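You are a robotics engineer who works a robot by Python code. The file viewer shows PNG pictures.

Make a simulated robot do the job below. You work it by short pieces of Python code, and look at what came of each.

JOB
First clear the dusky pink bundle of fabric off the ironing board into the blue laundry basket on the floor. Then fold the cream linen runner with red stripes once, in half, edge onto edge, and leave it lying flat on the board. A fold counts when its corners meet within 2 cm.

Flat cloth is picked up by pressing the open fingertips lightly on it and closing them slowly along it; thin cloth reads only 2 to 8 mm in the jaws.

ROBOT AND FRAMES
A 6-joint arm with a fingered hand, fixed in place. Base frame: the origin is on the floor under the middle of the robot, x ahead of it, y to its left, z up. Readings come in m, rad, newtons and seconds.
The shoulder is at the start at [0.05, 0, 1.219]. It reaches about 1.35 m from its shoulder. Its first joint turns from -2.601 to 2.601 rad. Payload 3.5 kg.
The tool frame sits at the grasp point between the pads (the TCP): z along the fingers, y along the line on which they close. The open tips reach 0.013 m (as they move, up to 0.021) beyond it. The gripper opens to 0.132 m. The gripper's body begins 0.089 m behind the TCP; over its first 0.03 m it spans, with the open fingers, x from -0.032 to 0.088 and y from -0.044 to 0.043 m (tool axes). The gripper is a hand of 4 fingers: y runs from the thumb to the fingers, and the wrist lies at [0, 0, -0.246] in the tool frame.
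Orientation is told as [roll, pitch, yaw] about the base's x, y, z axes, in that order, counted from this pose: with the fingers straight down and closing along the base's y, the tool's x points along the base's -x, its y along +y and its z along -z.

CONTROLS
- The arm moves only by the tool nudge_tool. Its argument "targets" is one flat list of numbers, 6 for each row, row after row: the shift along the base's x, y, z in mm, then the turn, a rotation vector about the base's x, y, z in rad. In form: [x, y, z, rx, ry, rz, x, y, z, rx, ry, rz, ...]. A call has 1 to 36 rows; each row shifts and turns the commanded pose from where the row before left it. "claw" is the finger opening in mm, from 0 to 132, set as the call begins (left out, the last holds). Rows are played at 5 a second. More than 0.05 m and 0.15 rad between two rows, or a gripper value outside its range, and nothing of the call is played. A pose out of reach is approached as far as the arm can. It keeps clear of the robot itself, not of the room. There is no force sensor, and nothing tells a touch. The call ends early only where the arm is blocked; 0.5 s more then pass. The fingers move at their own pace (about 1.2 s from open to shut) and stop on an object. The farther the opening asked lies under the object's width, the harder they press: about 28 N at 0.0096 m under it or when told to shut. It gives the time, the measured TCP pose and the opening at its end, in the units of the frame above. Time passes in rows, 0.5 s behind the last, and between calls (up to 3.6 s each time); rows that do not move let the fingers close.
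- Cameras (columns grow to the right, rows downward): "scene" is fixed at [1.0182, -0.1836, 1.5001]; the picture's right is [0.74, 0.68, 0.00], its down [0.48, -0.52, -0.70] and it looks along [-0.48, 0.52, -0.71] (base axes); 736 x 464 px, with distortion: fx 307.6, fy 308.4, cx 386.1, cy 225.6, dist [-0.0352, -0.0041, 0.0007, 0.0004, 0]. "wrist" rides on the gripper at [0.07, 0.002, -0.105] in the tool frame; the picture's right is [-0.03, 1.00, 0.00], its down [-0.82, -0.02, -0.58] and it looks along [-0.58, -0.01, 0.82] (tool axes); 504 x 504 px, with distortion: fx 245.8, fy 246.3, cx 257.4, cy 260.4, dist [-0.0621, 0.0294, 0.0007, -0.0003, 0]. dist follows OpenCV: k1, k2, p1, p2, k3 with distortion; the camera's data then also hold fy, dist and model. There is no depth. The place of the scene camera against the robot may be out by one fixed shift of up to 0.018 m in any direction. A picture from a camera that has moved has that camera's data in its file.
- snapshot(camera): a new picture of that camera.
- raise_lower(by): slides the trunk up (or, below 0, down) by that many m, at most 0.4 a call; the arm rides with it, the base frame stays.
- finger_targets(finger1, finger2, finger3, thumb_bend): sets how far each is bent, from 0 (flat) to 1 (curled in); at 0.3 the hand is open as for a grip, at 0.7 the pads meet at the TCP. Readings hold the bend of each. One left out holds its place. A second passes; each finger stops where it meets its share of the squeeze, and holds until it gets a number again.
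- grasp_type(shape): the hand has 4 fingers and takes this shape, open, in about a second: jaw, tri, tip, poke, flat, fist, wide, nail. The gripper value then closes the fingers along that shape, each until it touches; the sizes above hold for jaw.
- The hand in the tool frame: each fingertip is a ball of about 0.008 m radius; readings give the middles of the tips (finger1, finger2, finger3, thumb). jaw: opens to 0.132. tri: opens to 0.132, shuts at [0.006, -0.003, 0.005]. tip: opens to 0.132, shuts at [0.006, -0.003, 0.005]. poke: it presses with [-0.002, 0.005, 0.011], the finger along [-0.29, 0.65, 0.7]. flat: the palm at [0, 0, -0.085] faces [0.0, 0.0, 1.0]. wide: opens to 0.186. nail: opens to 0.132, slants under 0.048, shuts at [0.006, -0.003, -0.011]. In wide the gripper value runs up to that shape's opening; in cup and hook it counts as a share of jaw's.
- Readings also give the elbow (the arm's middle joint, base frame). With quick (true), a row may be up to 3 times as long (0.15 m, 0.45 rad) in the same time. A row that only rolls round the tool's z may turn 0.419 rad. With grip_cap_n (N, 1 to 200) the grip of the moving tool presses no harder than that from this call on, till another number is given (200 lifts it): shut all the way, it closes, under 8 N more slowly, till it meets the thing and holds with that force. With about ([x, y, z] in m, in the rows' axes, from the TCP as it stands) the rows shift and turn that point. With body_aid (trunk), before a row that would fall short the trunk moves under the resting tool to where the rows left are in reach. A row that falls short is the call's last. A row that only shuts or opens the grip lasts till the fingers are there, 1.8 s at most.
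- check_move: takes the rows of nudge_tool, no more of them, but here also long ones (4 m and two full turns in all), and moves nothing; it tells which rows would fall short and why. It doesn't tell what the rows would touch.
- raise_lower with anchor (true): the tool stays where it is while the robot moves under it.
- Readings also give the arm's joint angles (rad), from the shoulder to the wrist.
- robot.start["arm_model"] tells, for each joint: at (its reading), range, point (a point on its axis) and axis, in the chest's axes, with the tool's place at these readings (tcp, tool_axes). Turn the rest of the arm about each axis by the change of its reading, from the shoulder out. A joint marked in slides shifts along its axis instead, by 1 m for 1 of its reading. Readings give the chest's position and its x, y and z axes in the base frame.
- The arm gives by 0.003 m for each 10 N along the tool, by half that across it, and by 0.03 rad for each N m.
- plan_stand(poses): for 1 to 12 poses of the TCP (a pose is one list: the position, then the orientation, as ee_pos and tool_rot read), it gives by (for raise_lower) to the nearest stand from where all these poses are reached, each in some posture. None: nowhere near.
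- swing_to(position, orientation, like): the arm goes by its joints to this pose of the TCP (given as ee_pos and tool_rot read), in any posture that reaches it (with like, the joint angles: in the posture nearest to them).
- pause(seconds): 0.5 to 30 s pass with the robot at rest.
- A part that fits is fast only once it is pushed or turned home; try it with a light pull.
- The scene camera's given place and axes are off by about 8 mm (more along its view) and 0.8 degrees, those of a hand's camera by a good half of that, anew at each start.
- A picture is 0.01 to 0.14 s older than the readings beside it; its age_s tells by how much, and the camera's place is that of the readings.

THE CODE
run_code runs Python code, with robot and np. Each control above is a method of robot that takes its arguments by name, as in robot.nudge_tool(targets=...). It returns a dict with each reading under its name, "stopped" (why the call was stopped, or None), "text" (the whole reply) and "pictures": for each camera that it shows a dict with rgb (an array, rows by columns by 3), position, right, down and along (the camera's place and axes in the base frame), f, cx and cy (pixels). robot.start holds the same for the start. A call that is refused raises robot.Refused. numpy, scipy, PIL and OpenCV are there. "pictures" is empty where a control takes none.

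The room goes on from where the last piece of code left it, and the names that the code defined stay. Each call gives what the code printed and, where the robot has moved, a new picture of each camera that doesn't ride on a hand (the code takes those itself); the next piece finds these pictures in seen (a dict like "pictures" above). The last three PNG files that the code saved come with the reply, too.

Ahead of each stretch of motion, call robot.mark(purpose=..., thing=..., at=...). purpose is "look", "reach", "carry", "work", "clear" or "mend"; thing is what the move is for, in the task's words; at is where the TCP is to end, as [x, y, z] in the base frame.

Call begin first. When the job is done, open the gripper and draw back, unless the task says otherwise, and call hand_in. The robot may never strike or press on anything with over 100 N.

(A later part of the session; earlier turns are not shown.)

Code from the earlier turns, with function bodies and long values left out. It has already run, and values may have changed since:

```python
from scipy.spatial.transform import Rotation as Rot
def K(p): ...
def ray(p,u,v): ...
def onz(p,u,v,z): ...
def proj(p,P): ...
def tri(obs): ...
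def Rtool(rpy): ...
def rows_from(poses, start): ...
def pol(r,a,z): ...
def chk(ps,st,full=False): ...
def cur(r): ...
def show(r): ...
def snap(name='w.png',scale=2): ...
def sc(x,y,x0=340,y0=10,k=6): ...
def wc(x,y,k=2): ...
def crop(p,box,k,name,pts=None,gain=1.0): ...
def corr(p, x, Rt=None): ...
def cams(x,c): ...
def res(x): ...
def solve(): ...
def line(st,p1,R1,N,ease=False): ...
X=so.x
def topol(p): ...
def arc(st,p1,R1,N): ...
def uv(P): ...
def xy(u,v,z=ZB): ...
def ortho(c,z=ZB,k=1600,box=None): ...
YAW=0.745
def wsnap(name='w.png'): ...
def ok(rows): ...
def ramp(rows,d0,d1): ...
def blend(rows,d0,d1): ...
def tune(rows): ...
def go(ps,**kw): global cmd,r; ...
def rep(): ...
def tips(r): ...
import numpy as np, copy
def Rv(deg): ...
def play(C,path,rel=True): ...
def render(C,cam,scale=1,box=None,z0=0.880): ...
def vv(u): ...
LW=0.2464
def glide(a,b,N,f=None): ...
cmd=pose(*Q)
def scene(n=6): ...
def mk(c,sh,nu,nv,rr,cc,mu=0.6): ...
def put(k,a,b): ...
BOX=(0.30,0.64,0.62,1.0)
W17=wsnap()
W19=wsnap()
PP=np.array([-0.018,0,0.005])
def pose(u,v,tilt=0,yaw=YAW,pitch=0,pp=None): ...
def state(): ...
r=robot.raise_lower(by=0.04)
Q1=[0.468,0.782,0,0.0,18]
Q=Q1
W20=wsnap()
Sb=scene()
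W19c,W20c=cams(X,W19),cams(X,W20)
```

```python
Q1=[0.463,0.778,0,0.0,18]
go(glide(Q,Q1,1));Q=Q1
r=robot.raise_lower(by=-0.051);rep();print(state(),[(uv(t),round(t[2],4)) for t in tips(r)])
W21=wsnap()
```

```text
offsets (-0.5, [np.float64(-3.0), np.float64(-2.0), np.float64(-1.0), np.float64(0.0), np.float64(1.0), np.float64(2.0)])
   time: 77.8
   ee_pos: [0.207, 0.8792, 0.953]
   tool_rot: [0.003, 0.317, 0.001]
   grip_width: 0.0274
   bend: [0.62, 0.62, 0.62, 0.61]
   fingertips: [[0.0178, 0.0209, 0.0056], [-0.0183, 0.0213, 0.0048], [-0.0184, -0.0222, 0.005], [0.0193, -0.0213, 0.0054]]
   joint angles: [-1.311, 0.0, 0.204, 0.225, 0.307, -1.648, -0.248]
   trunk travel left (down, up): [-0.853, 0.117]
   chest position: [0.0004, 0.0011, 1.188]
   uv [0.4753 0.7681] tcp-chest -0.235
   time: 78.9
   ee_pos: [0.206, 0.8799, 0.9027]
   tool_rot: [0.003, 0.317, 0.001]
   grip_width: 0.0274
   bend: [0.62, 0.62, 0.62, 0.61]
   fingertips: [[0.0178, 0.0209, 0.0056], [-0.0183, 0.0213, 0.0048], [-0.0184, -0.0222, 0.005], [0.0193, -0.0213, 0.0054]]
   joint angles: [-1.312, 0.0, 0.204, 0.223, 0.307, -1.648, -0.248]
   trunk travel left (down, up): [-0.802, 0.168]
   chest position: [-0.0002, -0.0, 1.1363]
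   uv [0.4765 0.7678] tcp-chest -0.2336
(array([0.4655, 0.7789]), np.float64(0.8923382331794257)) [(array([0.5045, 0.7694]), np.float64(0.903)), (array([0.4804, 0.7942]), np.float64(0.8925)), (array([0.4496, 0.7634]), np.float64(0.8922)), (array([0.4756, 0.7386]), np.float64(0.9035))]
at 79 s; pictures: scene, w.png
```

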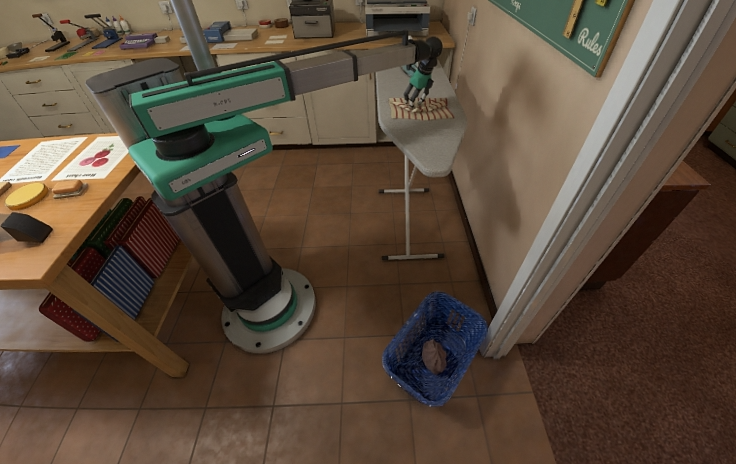

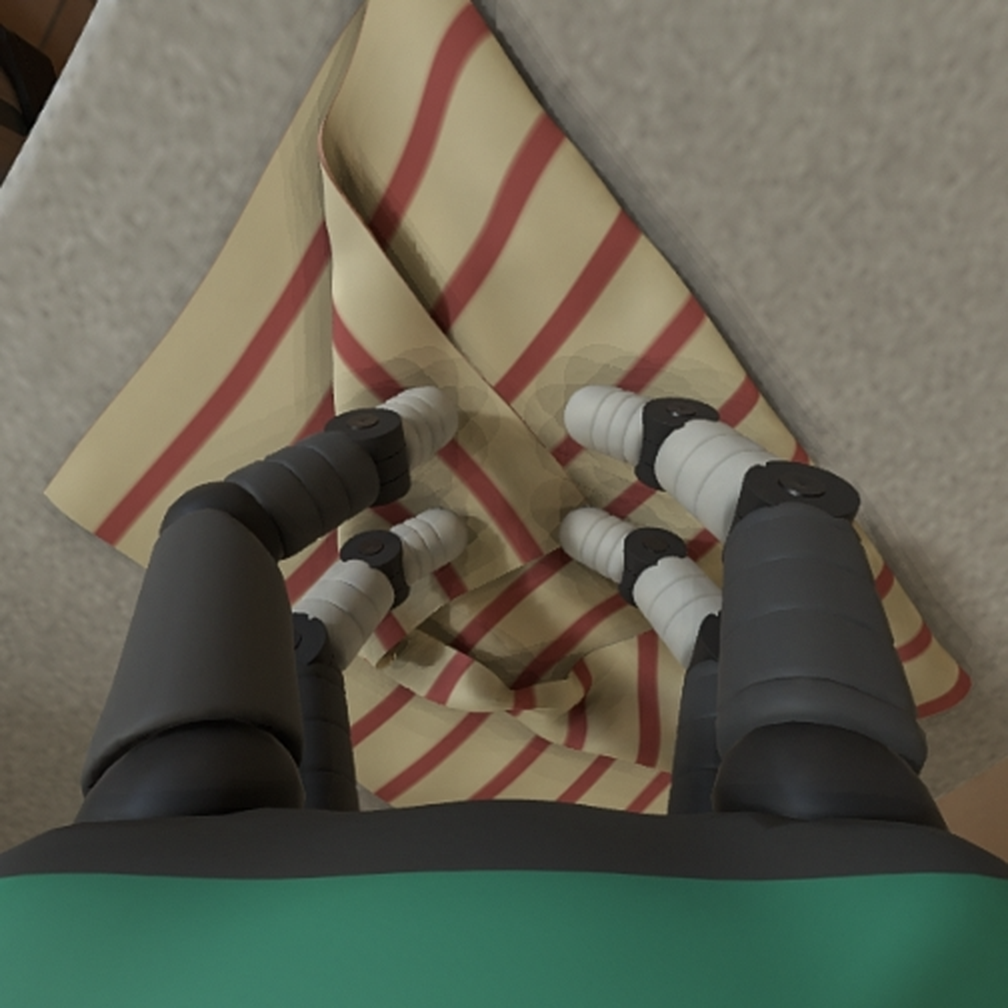

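```python
r=robot.raise_lower(by=-0.0015);rep()
r=robot.nudge_tool(targets=[0]*6,claw=0,grip_cap_n=6);rep()
W22=wsnap();crop(W22,(150,170,370,370),5,'a.png',None,1.3)
```

```text
time: 79.5
   ee_pos: [0.2056, 0.8794, 0.9009]
   tool_rot: [0.003, 0.317, 0.001]
   grip_width: 0.0274
   bend: [0.62, 0.62, 0.62, 0.61]
   fingertips: [[0.0178, 0.0209, 0.0056], [-0.0183, 0.0213, 0.0048], [-0.0184, -0.0222, 0.005], [0.0193, -0.0213, 0.0054]]
   joint angles: [-1.312, 0.0, 0.204, 0.223, 0.307, -1.648, -0.248]
   trunk travel left (down, up): [-0.8, 0.17]
   chest position: [-0.0009, 0.0, 1.1347]
   uv [0.4764 0.7672] tcp-chest -0.2338
   time: 81.2
   ee_pos: [0.2057, 0.8792, 0.9011]
   tool_rot: [0.005, 0.315, 0.0]
   grip_width: 0.0
   bend: [0.7, 0.69, 0.7, 0.7]
   fingertips: [[0.0172, 0.0066, 0.0069], [-0.0183, 0.0089, 0.006], [-0.0182, -0.0069, 0.0059], [0.0196, -0.0059, 0.0061]]
   joint angles: [-1.312, 0.0, 0.204, 0.223, 0.305, -1.646, -0.248]
   trunk travel left (down, up): [-0.8, 0.17]
   chest position: [-0.001, -0.0003, 1.1347]
   uv [0.4762 0.7671] tcp-chest -0.2336
at 82 s; pictures: scene, w.png, a.png
```

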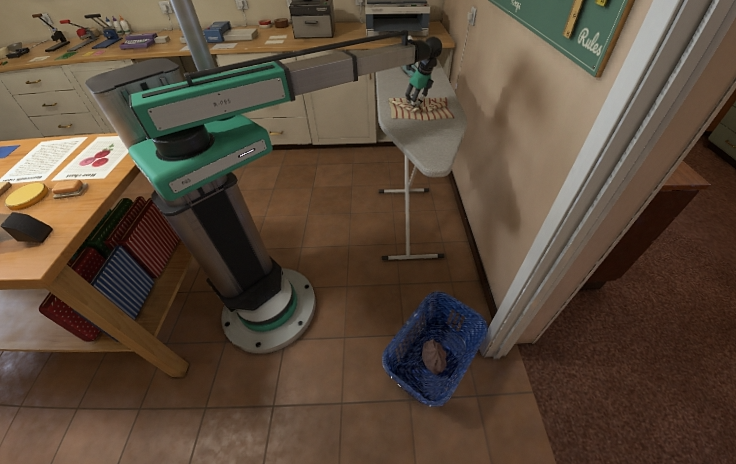

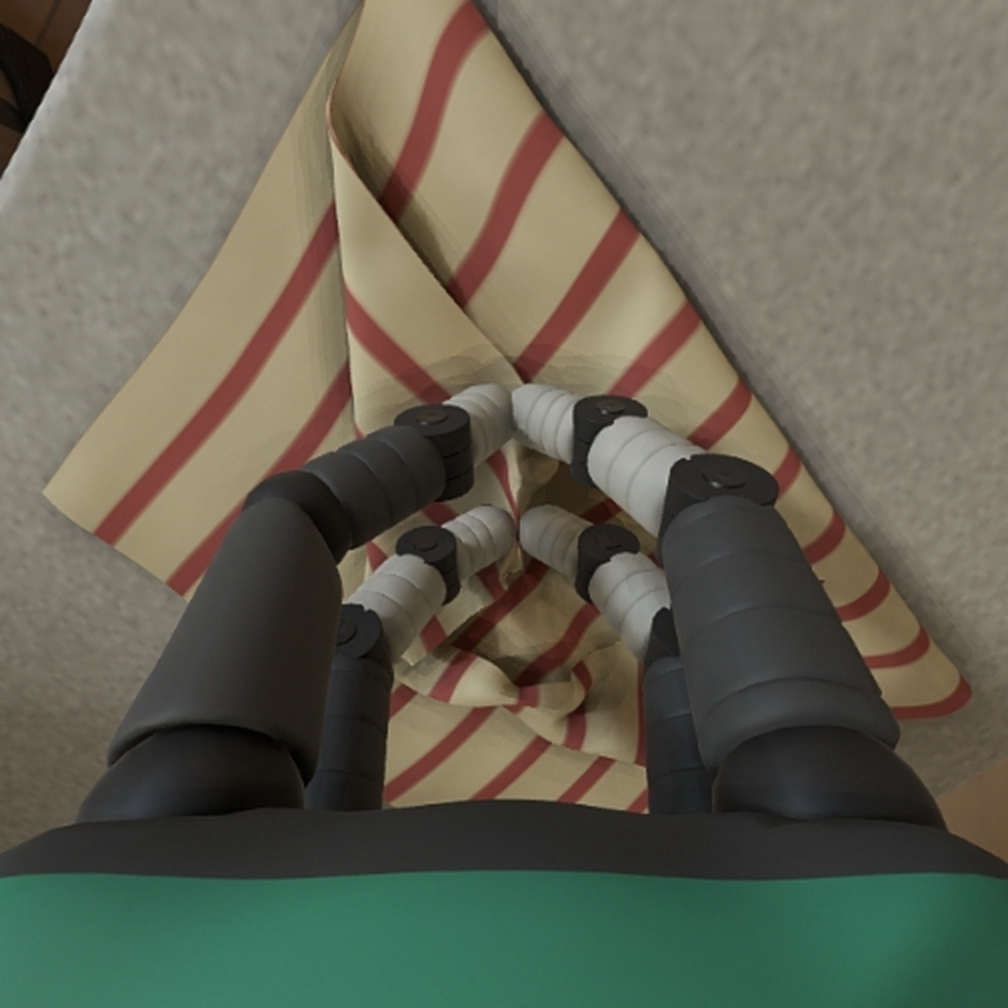

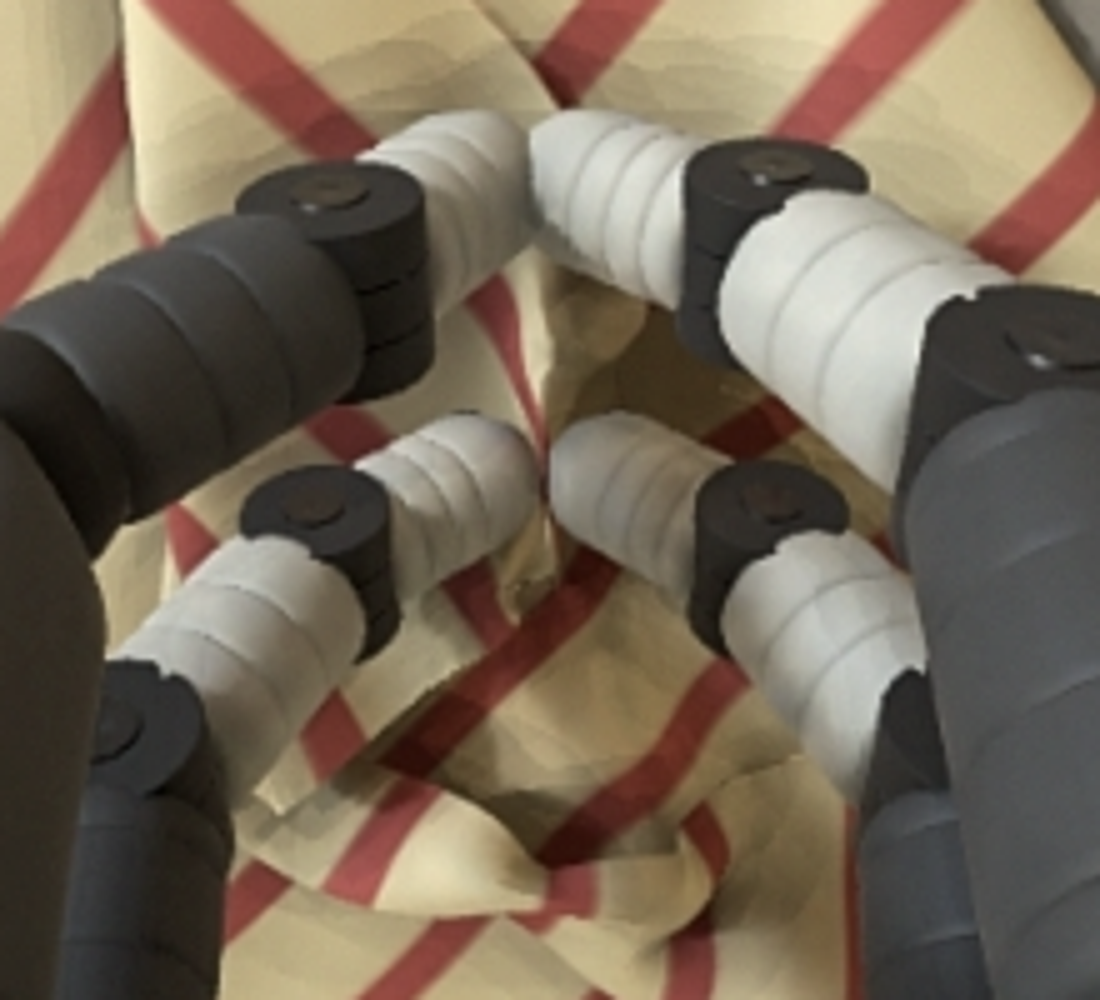

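```python
robot.mark(purpose='work',thing='left corner of the cream linen runner',at=[float(x) for x in xy(0.41,0.688,0.91)])
r=robot.raise_lower(by=0.018);rep()
W23=wsnap('a.png')
```

```text
time: 82.8
   ee_pos: [0.2063, 0.8794, 0.9189]
   tool_rot: [0.003, 0.315, -0.001]
   grip_width: 0.0
   bend: [0.71, 0.69, 0.7, 0.7]
   fingertips: [[0.018, 0.005, 0.0058], [-0.0174, 0.0086, 0.0069], [-0.0182, -0.0075, 0.0061], [0.0196, -0.0059, 0.0061]]
   joint angles: [-1.312, 0.0, 0.204, 0.223, 0.305, -1.648, -0.248]
   trunk travel left (down, up): [-0.818, 0.152]
   chest position: [0.001, -0.0008, 1.1545]
   uv [0.4759 0.7677] tcp-chest -0.2356
at 83 s; pictures: scene, a.png
```

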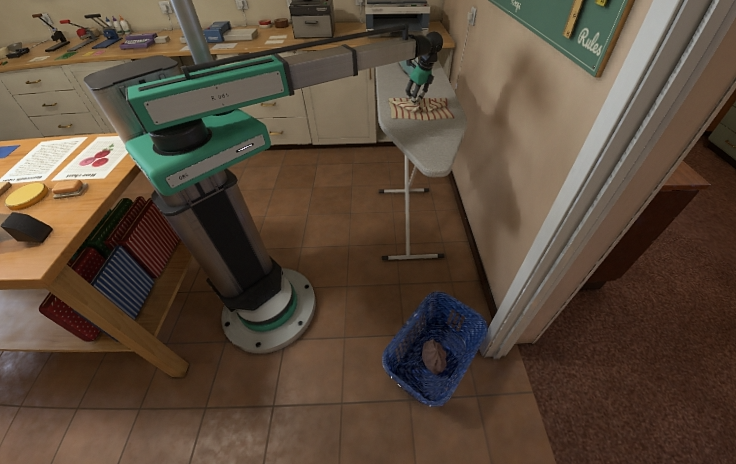

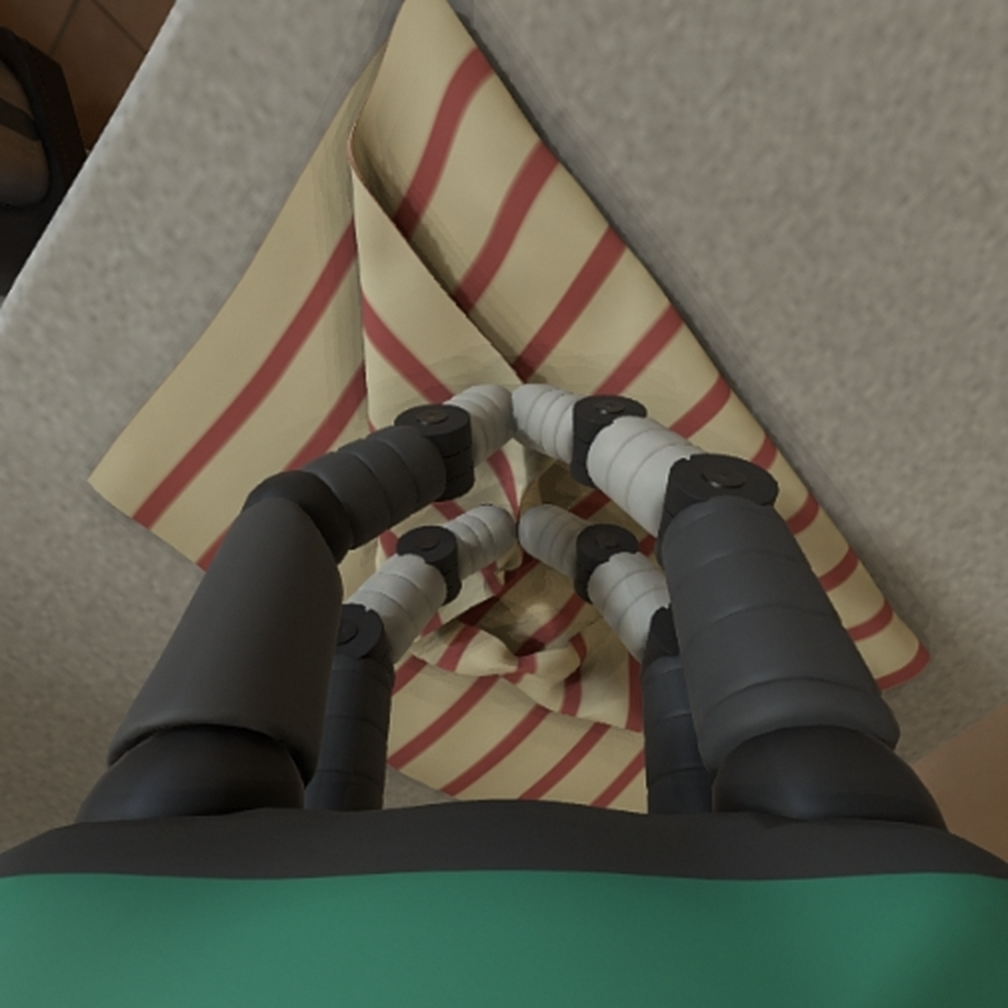

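```python
Q1=[0.403,0.704,20,0.0,18]
go(glide(Q,Q1,8,lambda e:np.sin(e*np.pi/2)));Q=Q1;print(state())
W24=wsnap()
ortho(cams(X,W24),z=0.884,k=2600,box=BOX).save('b.png')
Sb=scene();crop(Sb,(384,68,460,126),15,'a.png',None,1.3)
```

```text
offsets (-0.5, 1.0, [-4.0, -3.0, -2.0, -1.0, 0.0, 1.0, 2.0, 3.0, 4.0, 5.0, 6.0])
   time: 96.0
   ee_pos: [0.1976, 0.7807, 0.9333]
   tool_rot: [0.364, 0.294, 0.106]
   grip_width: 0.0
   bend: [0.71, 0.69, 0.7, 0.7]
   fingertips: [[0.018, 0.005, 0.0058], [-0.0174, 0.0086, 0.0069], [-0.0182, -0.0075, 0.0061], [0.0196, -0.0059, 0.0061]]
   joint angles: [-1.264, 0.0, 0.119, 0.136, 0.412, -1.351, -0.405]
   trunk travel left (down, up): [-0.818, 0.152]
   chest position: [0.001, -0.0006, 1.1546]
   uv [0.4123 0.6918] tcp-chest -0.2213
(array([0.4037, 0.7052]), np.float64(0.9236119880384913))
at 100 s; pictures: scene, w.png, b.png, a.png
```

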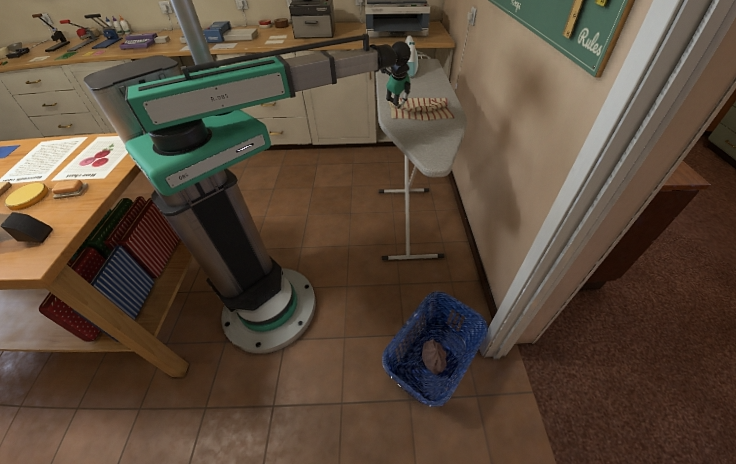

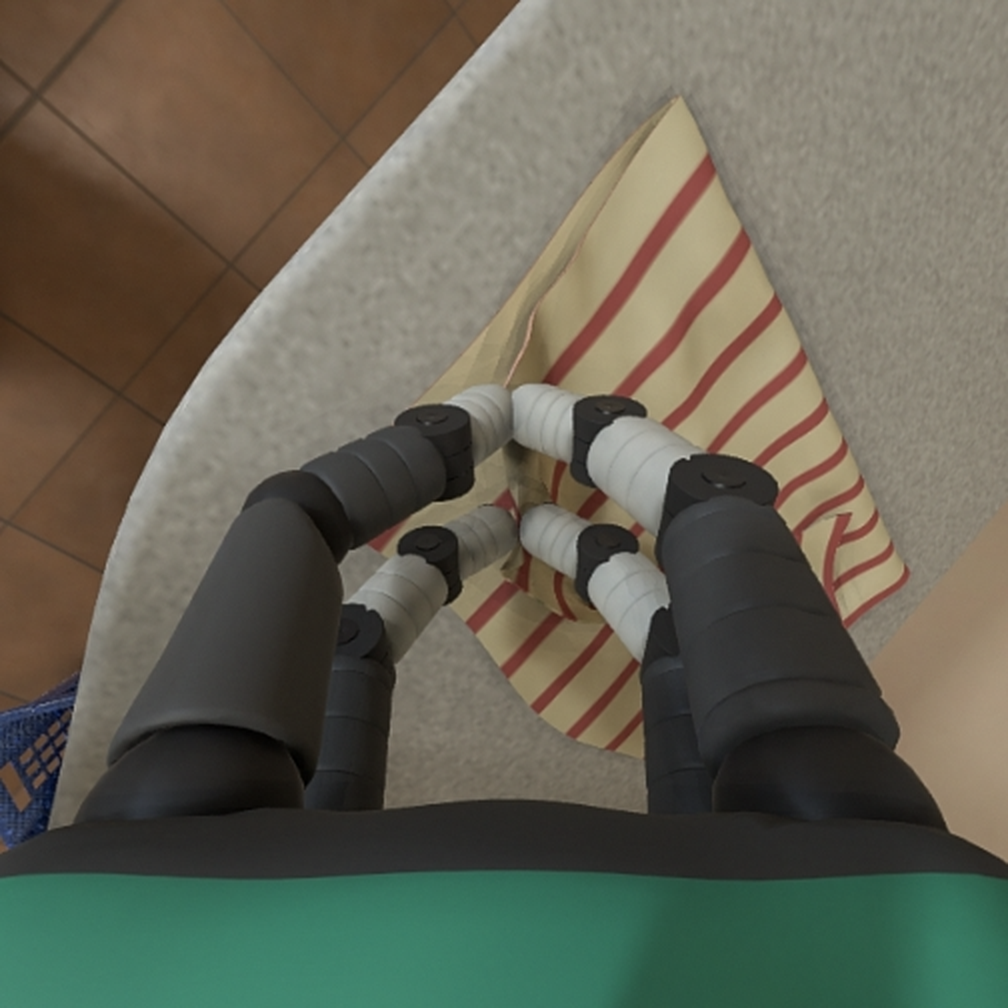

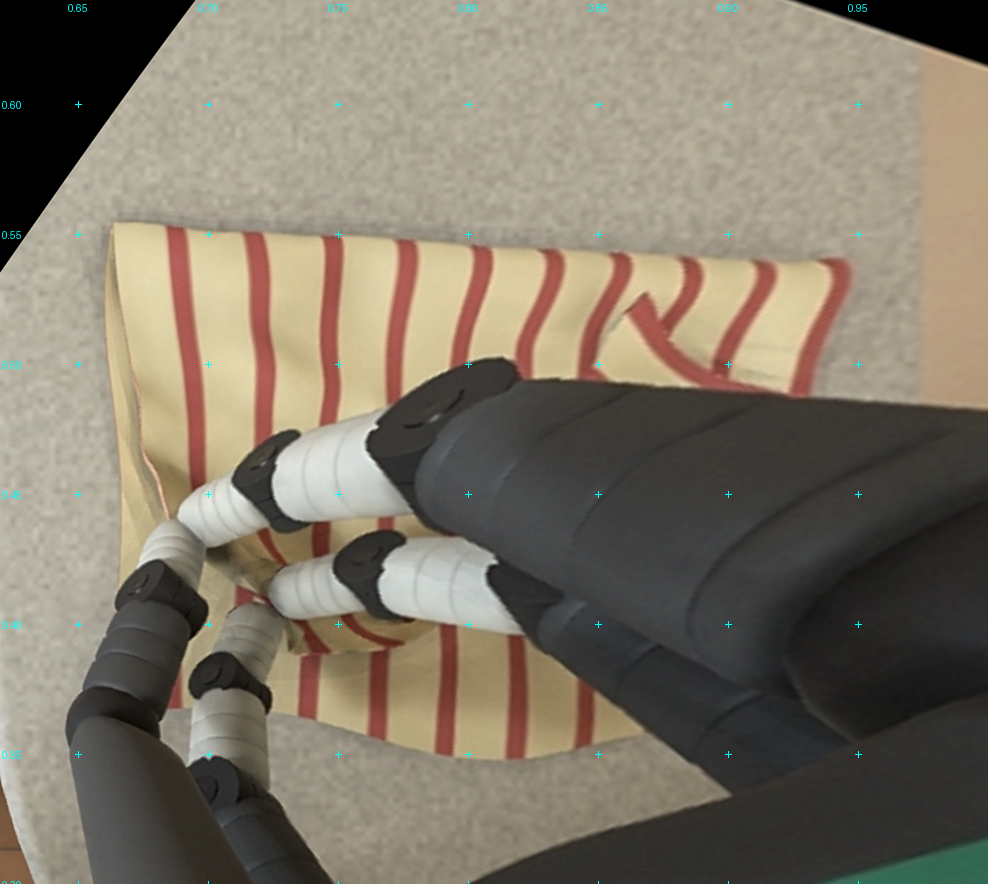

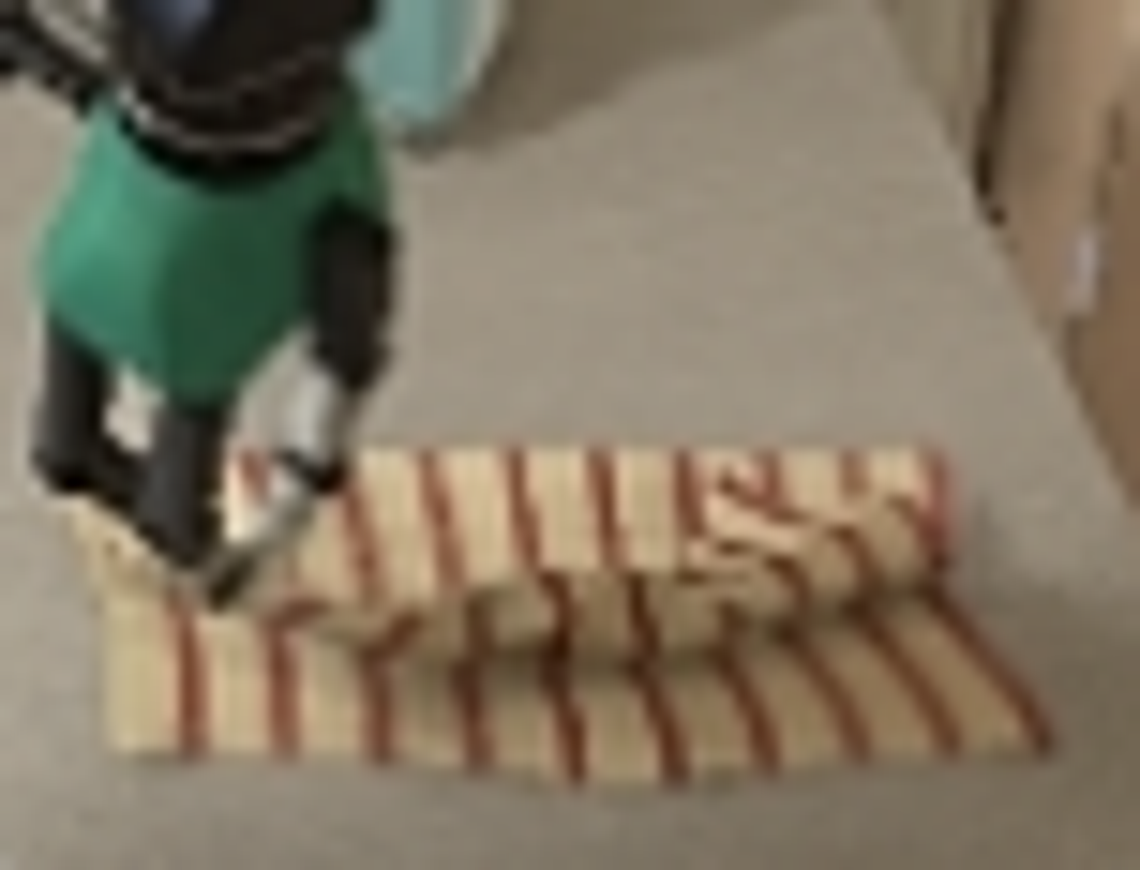

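```python
def go(ps,dz=0.0,check=False,**kw):
    global cmd,r
    rows=rows_from(ps,cmd)
    if check: rows,info=tune(rows);print('offsets',info)
    else: rows[2]+=dz
    r=robot.nudge_tool(targets=rows,**kw);cmd=(ps[-1][0].copy(),ps[-1][1].copy())
    rep()
r=robot.raise_lower(by=-0.023)
Q1=[0.395,0.695,20,0.0,18]
go(glide(Q,Q1,2));Q=Q1;print(state())
W25=wsnap('a.png')
robot.mark(purpose='clear',thing='left corner of the cream linen runner',at=[float(x) for x in r['ee_pos']])
r=robot.nudge_tool(targets=[0]*6,claw=22);rep()
W26=wsnap()
ortho(cams(X,W26),z=0.884,k=2600,box=BOX).save('b.png')
```

```text
time: 104.2
   ee_pos: [0.1952, 0.7693, 0.9102]
   tool_rot: [0.363, 0.295, 0.106]
   grip_width: 0.0
   bend: [0.71, 0.69, 0.7, 0.7]
   fingertips: [[0.018, 0.005, 0.0058], [-0.0174, 0.0086, 0.0069], [-0.0182, -0.0075, 0.0061], [0.0196, -0.0059, 0.0061]]
   joint angles: [-1.26, 0.0, 0.113, 0.131, 0.41, -1.353, -0.407]
   trunk travel left (down, up): [-0.795, 0.175]
   chest position: [0.0003, -0.0005, 1.1313]
   uv [0.4059 0.682 ] tcp-chest -0.2211
(array([0.3974, 0.6955]), np.float64(0.9004944182598913))
   time: 105.7
   ee_pos: [0.1956, 0.7695, 0.9102]
   tool_rot: [0.363, 0.295, 0.106]
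   grip_width: 0.0221
   bend: [0.64, 0.63, 0.63, 0.63]
   fingertips: [[0.0179, 0.0183, 0.0052], [-0.0179, 0.0187, 0.006], [-0.0182, -0.0196, 0.0056], [0.0194, -0.0188, 0.0046]]
   joint angles: [-1.26, 0.0, 0.113, 0.131, 0.41, -1.353, -0.407]
   trunk travel left (down, up): [-0.795, 0.175]
   chest position: [0.0003, -0.0005, 1.1313]
   uv [0.4058 0.6824] tcp-chest -0.2211
at 106 s; pictures: scene, a.png, w.png, b.png
```

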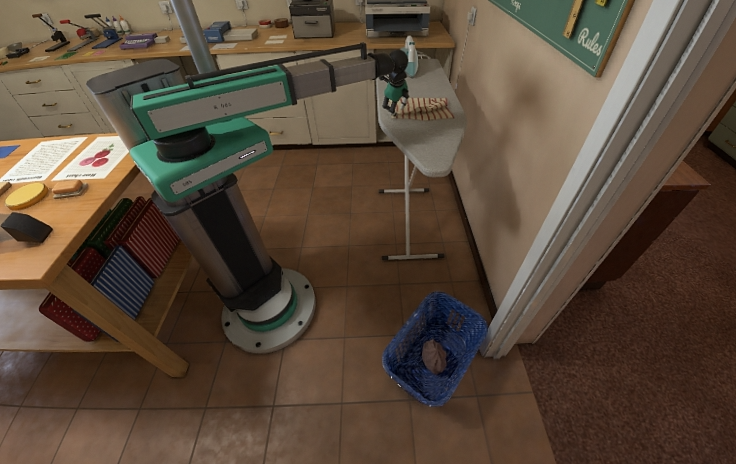

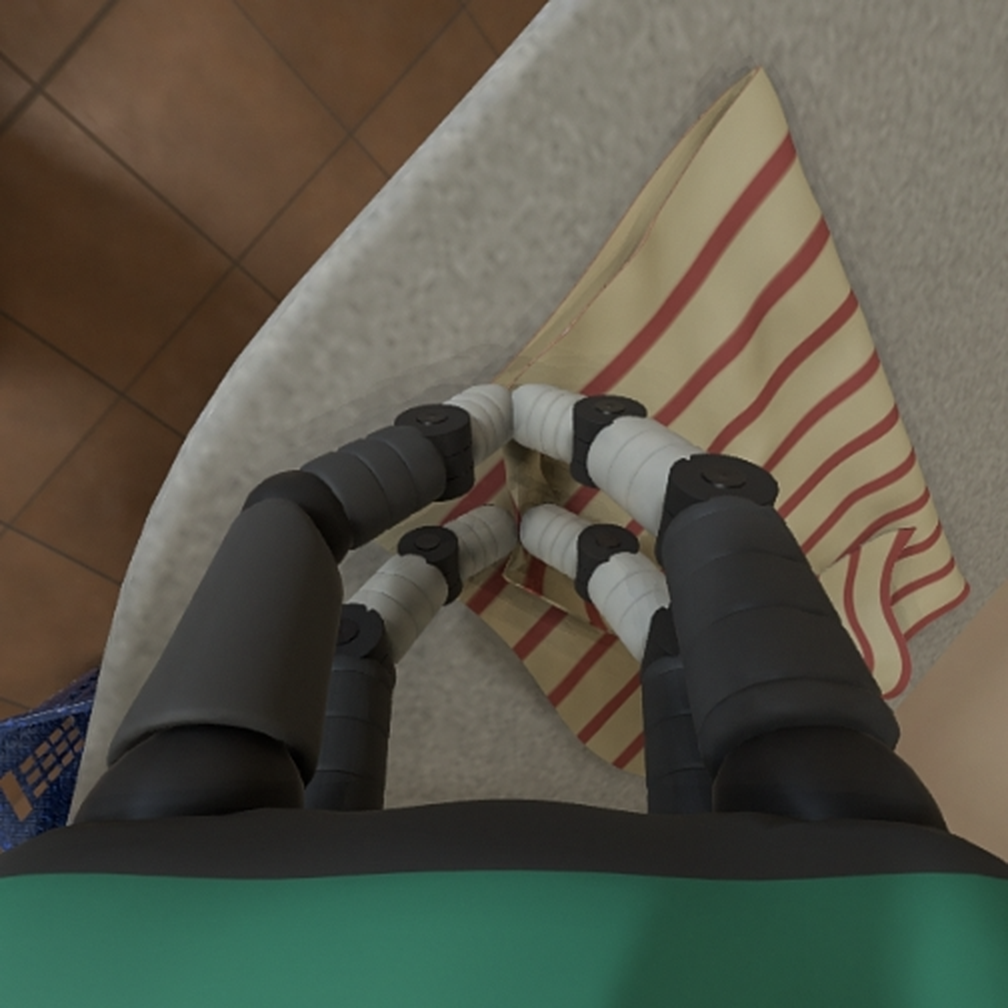

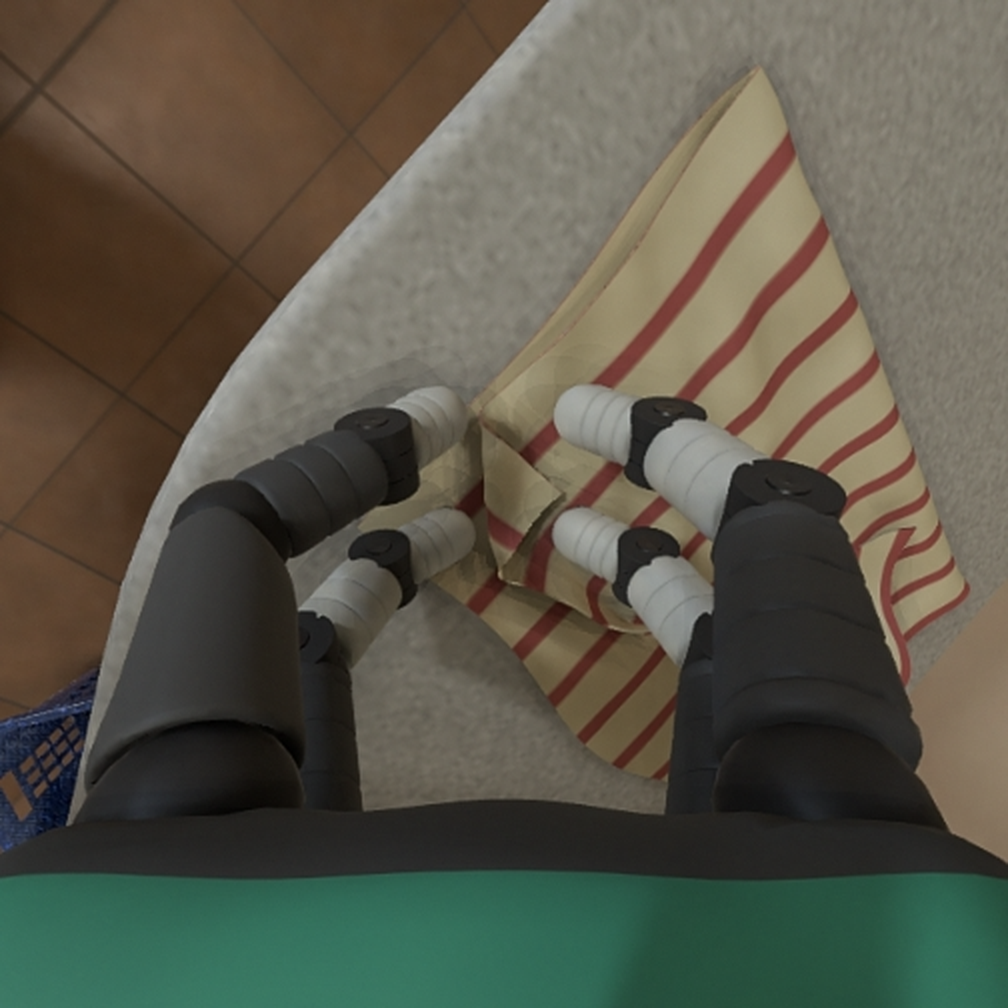

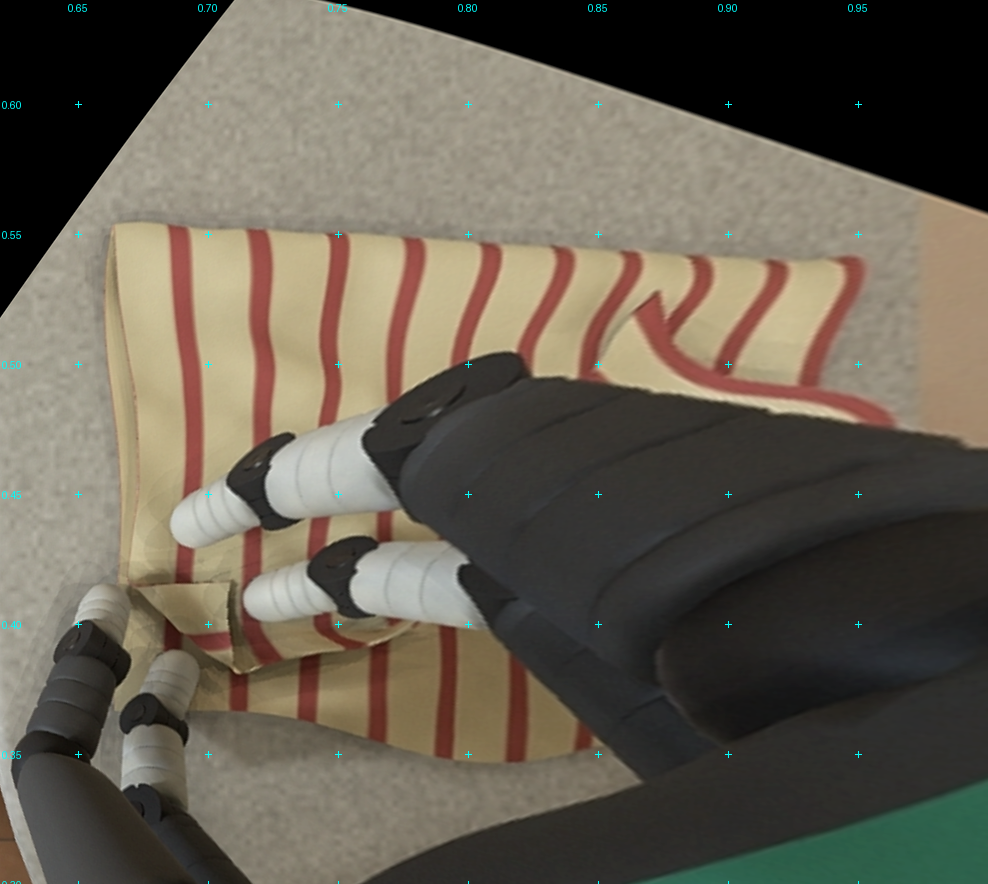

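```python
crop(W26,(210,180,340,330),8,'a.png',None,1.4)
Sb=scene();crop(Sb,(384,90,430,126),24,'b.png',None,1.3)
print([(uv(t),round(t[2],4)) for t in tips(r)])
W26c=cams(X,W26);print(uv(W26c['position']),W26c['position'][2])
for z in (0.885,0.89,0.895,0.90): print(z,uv(onz(W26c,*wc(563,495),z)),(proj(Sb,onz(W26c,*wc(563,495),z))[0]+.5-[384,90])*24)
```

```text
[(array([0.431 , 0.6814]), np.float64(0.917)), (array([0.4101, 0.7083]), np.float64(0.906)), (array([0.3844, 0.6829]), np.float64(0.8932)), (array([0.4071, 0.6555]), np.float64(0.9053))]
[0.3975 0.6307] 1.0291409351179117
0.885 [0.4158 0.7089] [415.401 526.373]
0.89 [0.4151 0.7062] [401.341  501.6981]
0.895 [0.4145 0.7035] [387.1946 476.8754]
0.9 [0.4139 0.7008] [372.961  451.9037]
at 106 s; pictures: a.png, b.png
```

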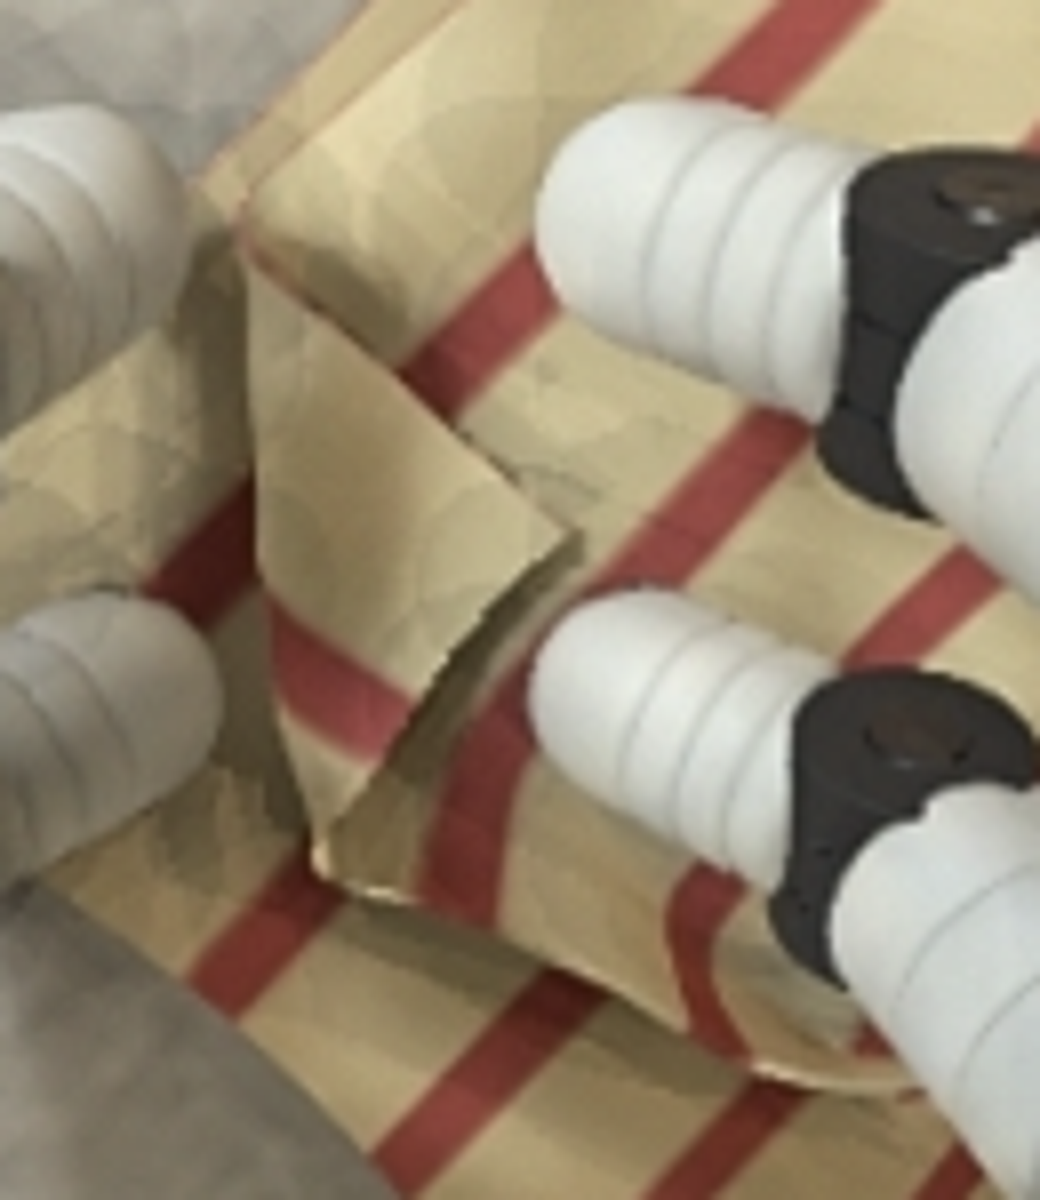

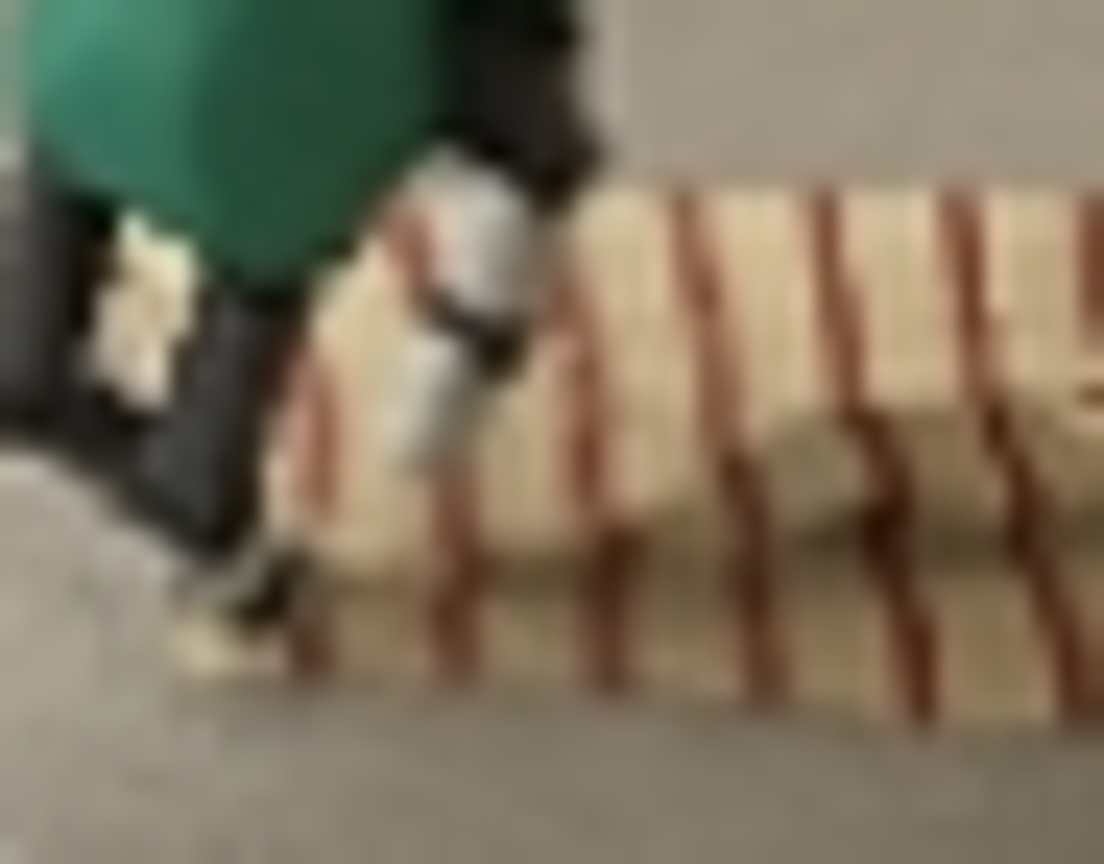

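```python
robot.mark(purpose='work',thing='left corner of the cream linen runner',at=[float(x) for x in xy(0.36,0.638,0.902)])
r=robot.raise_lower(by=0.006)
Q1=[0.399,0.690,0,0.0,18]
go(glide(Q,Q1,4,lambda e:e*e),claw=60);Q=Q1;print([(uv(t),round(t[2],4)) for t in tips(r)])
W27=wsnap()
ortho(cams(X,W27),z=0.885,k=4000,box=(0.32,0.52,0.62,0.87)).save('b.png')
```

```text
time: 107.6
   ee_pos: [0.1893, 0.7726, 0.9023]
   tool_rot: [-0.004, 0.316, -0.006]
   grip_width: 0.0596
   bend: [0.52, 0.52, 0.51, 0.52]
   fingertips: [[0.0181, 0.0366, 0.0057], [-0.0176, 0.0378, 0.0052], [-0.0179, -0.0392, 0.0049], [0.0193, -0.0383, 0.0041]]
   joint angles: [-1.299, 0.0, 0.152, 0.171, 0.302, -1.656, -0.253]
   trunk travel left (down, up): [-0.801, 0.169]
   chest position: [0.0005, -0.0005, 1.1368]
   uv [0.4125 0.6802] tcp-chest -0.2345
[(array([0.4517, 0.6928]), np.float64(0.9024)), (array([0.4283, 0.7176]), np.float64(0.8917)), (array([0.3738, 0.6632]), np.float64(0.8922)), (array([0.3994, 0.6391]), np.float64(0.9045))]
at 108 s; pictures: scene, w.png, b.png
```

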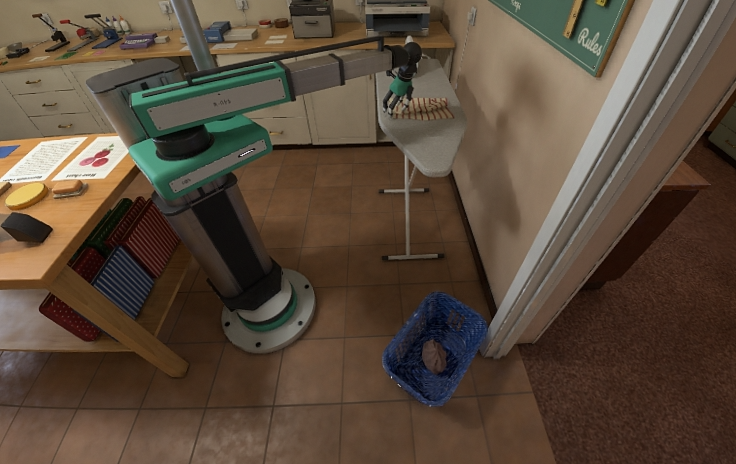

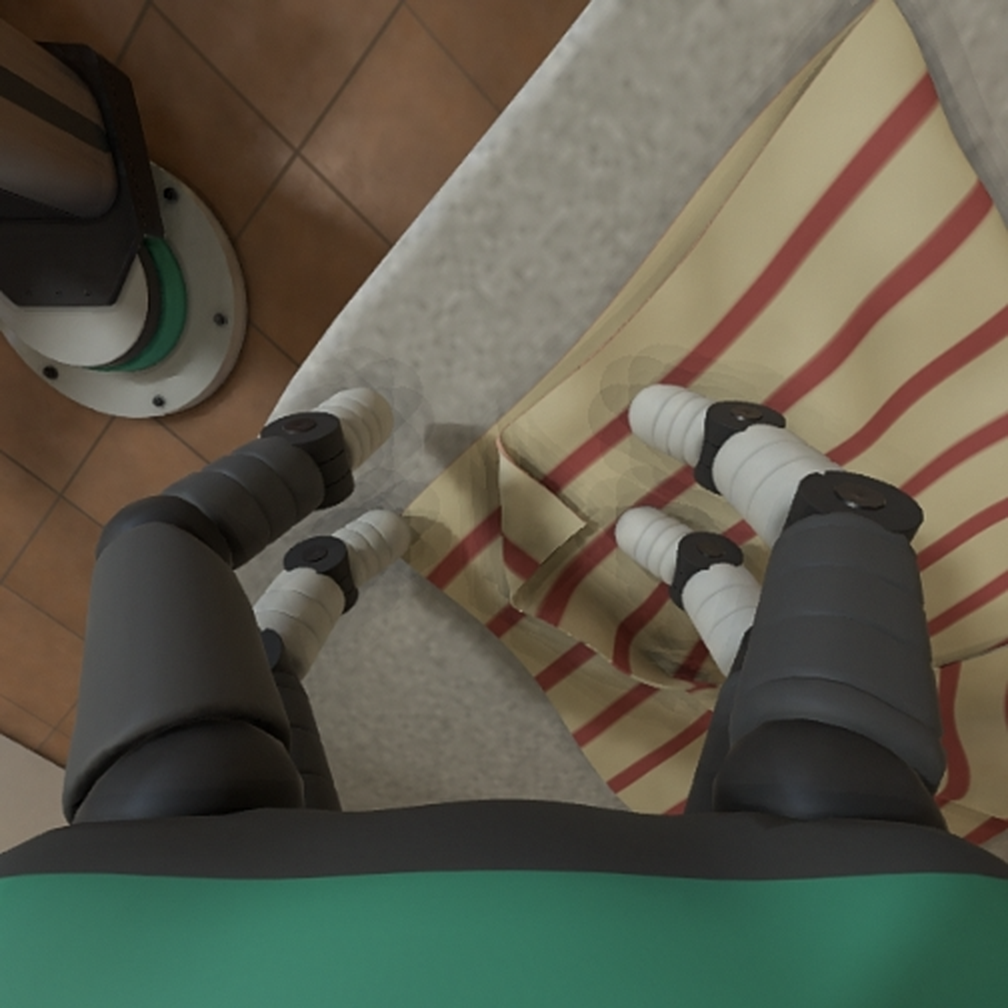

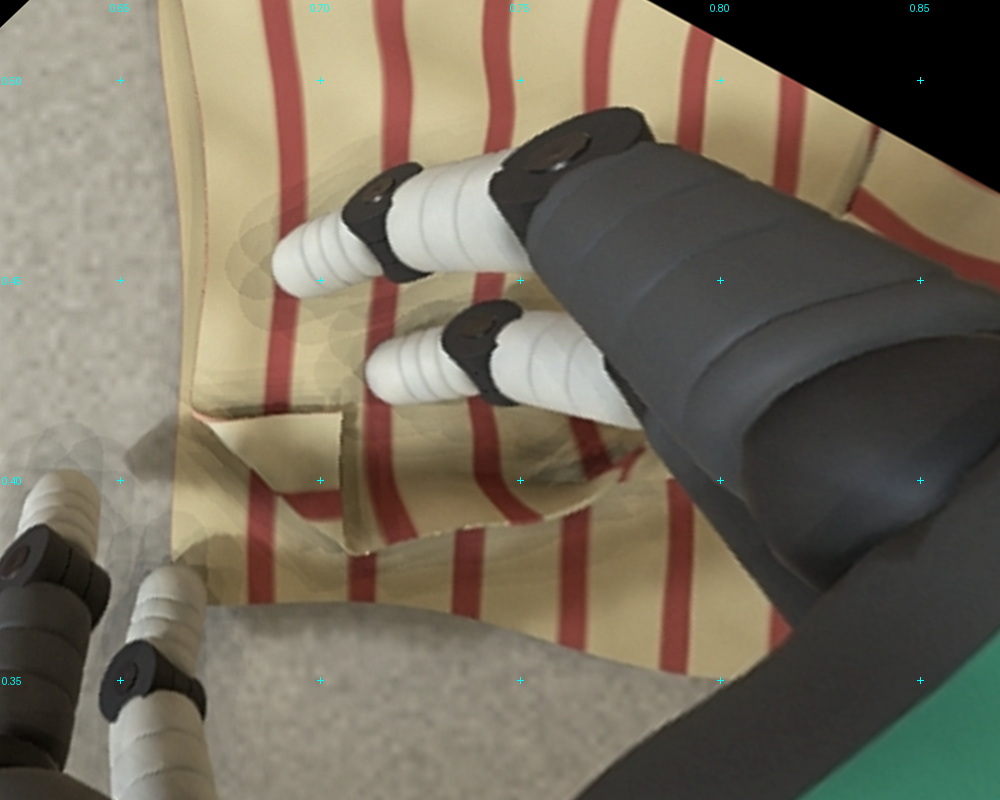

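```python
Q1=[0.399-0.044,0.690-0.038,0,0.0,18]
go(glide(Q,Q1,6));Q=Q1;print([(uv(t),round(t[2],4)) for t in tips(r)])
W28=wsnap()
ortho(cams(X,W28),z=0.884,k=4000,box=(0.32,0.52,0.62,0.87)).save('b.png')
```

```text
time: 109.2
   ee_pos: [0.1926, 0.7147, 0.9021]
   tool_rot: [-0.003, 0.313, -0.006]
   grip_width: 0.0596
   bend: [0.52, 0.52, 0.52, 0.52]
   fingertips: [[0.0181, 0.0366, 0.0057], [-0.0176, 0.0378, 0.0052], [-0.0175, -0.0381, 0.0049], [0.0193, -0.0383, 0.0041]]
   joint angles: [-1.272, 0.0, 0.124, 0.143, 0.302, -1.663, -0.279]
   trunk travel left (down, up): [-0.801, 0.169]
   chest position: [0.0004, -0.0005, 1.1368]
   uv [0.3692 0.6416] tcp-chest -0.2347
[(array([0.4084, 0.6542]), np.float64(0.9021)), (array([0.385, 0.679]), np.float64(0.8916)), (array([0.3316, 0.6251]), np.float64(0.8922)), (array([0.3562, 0.6005]), np.float64(0.9043))]
at 109 s; pictures: scene, w.png, b.png
```

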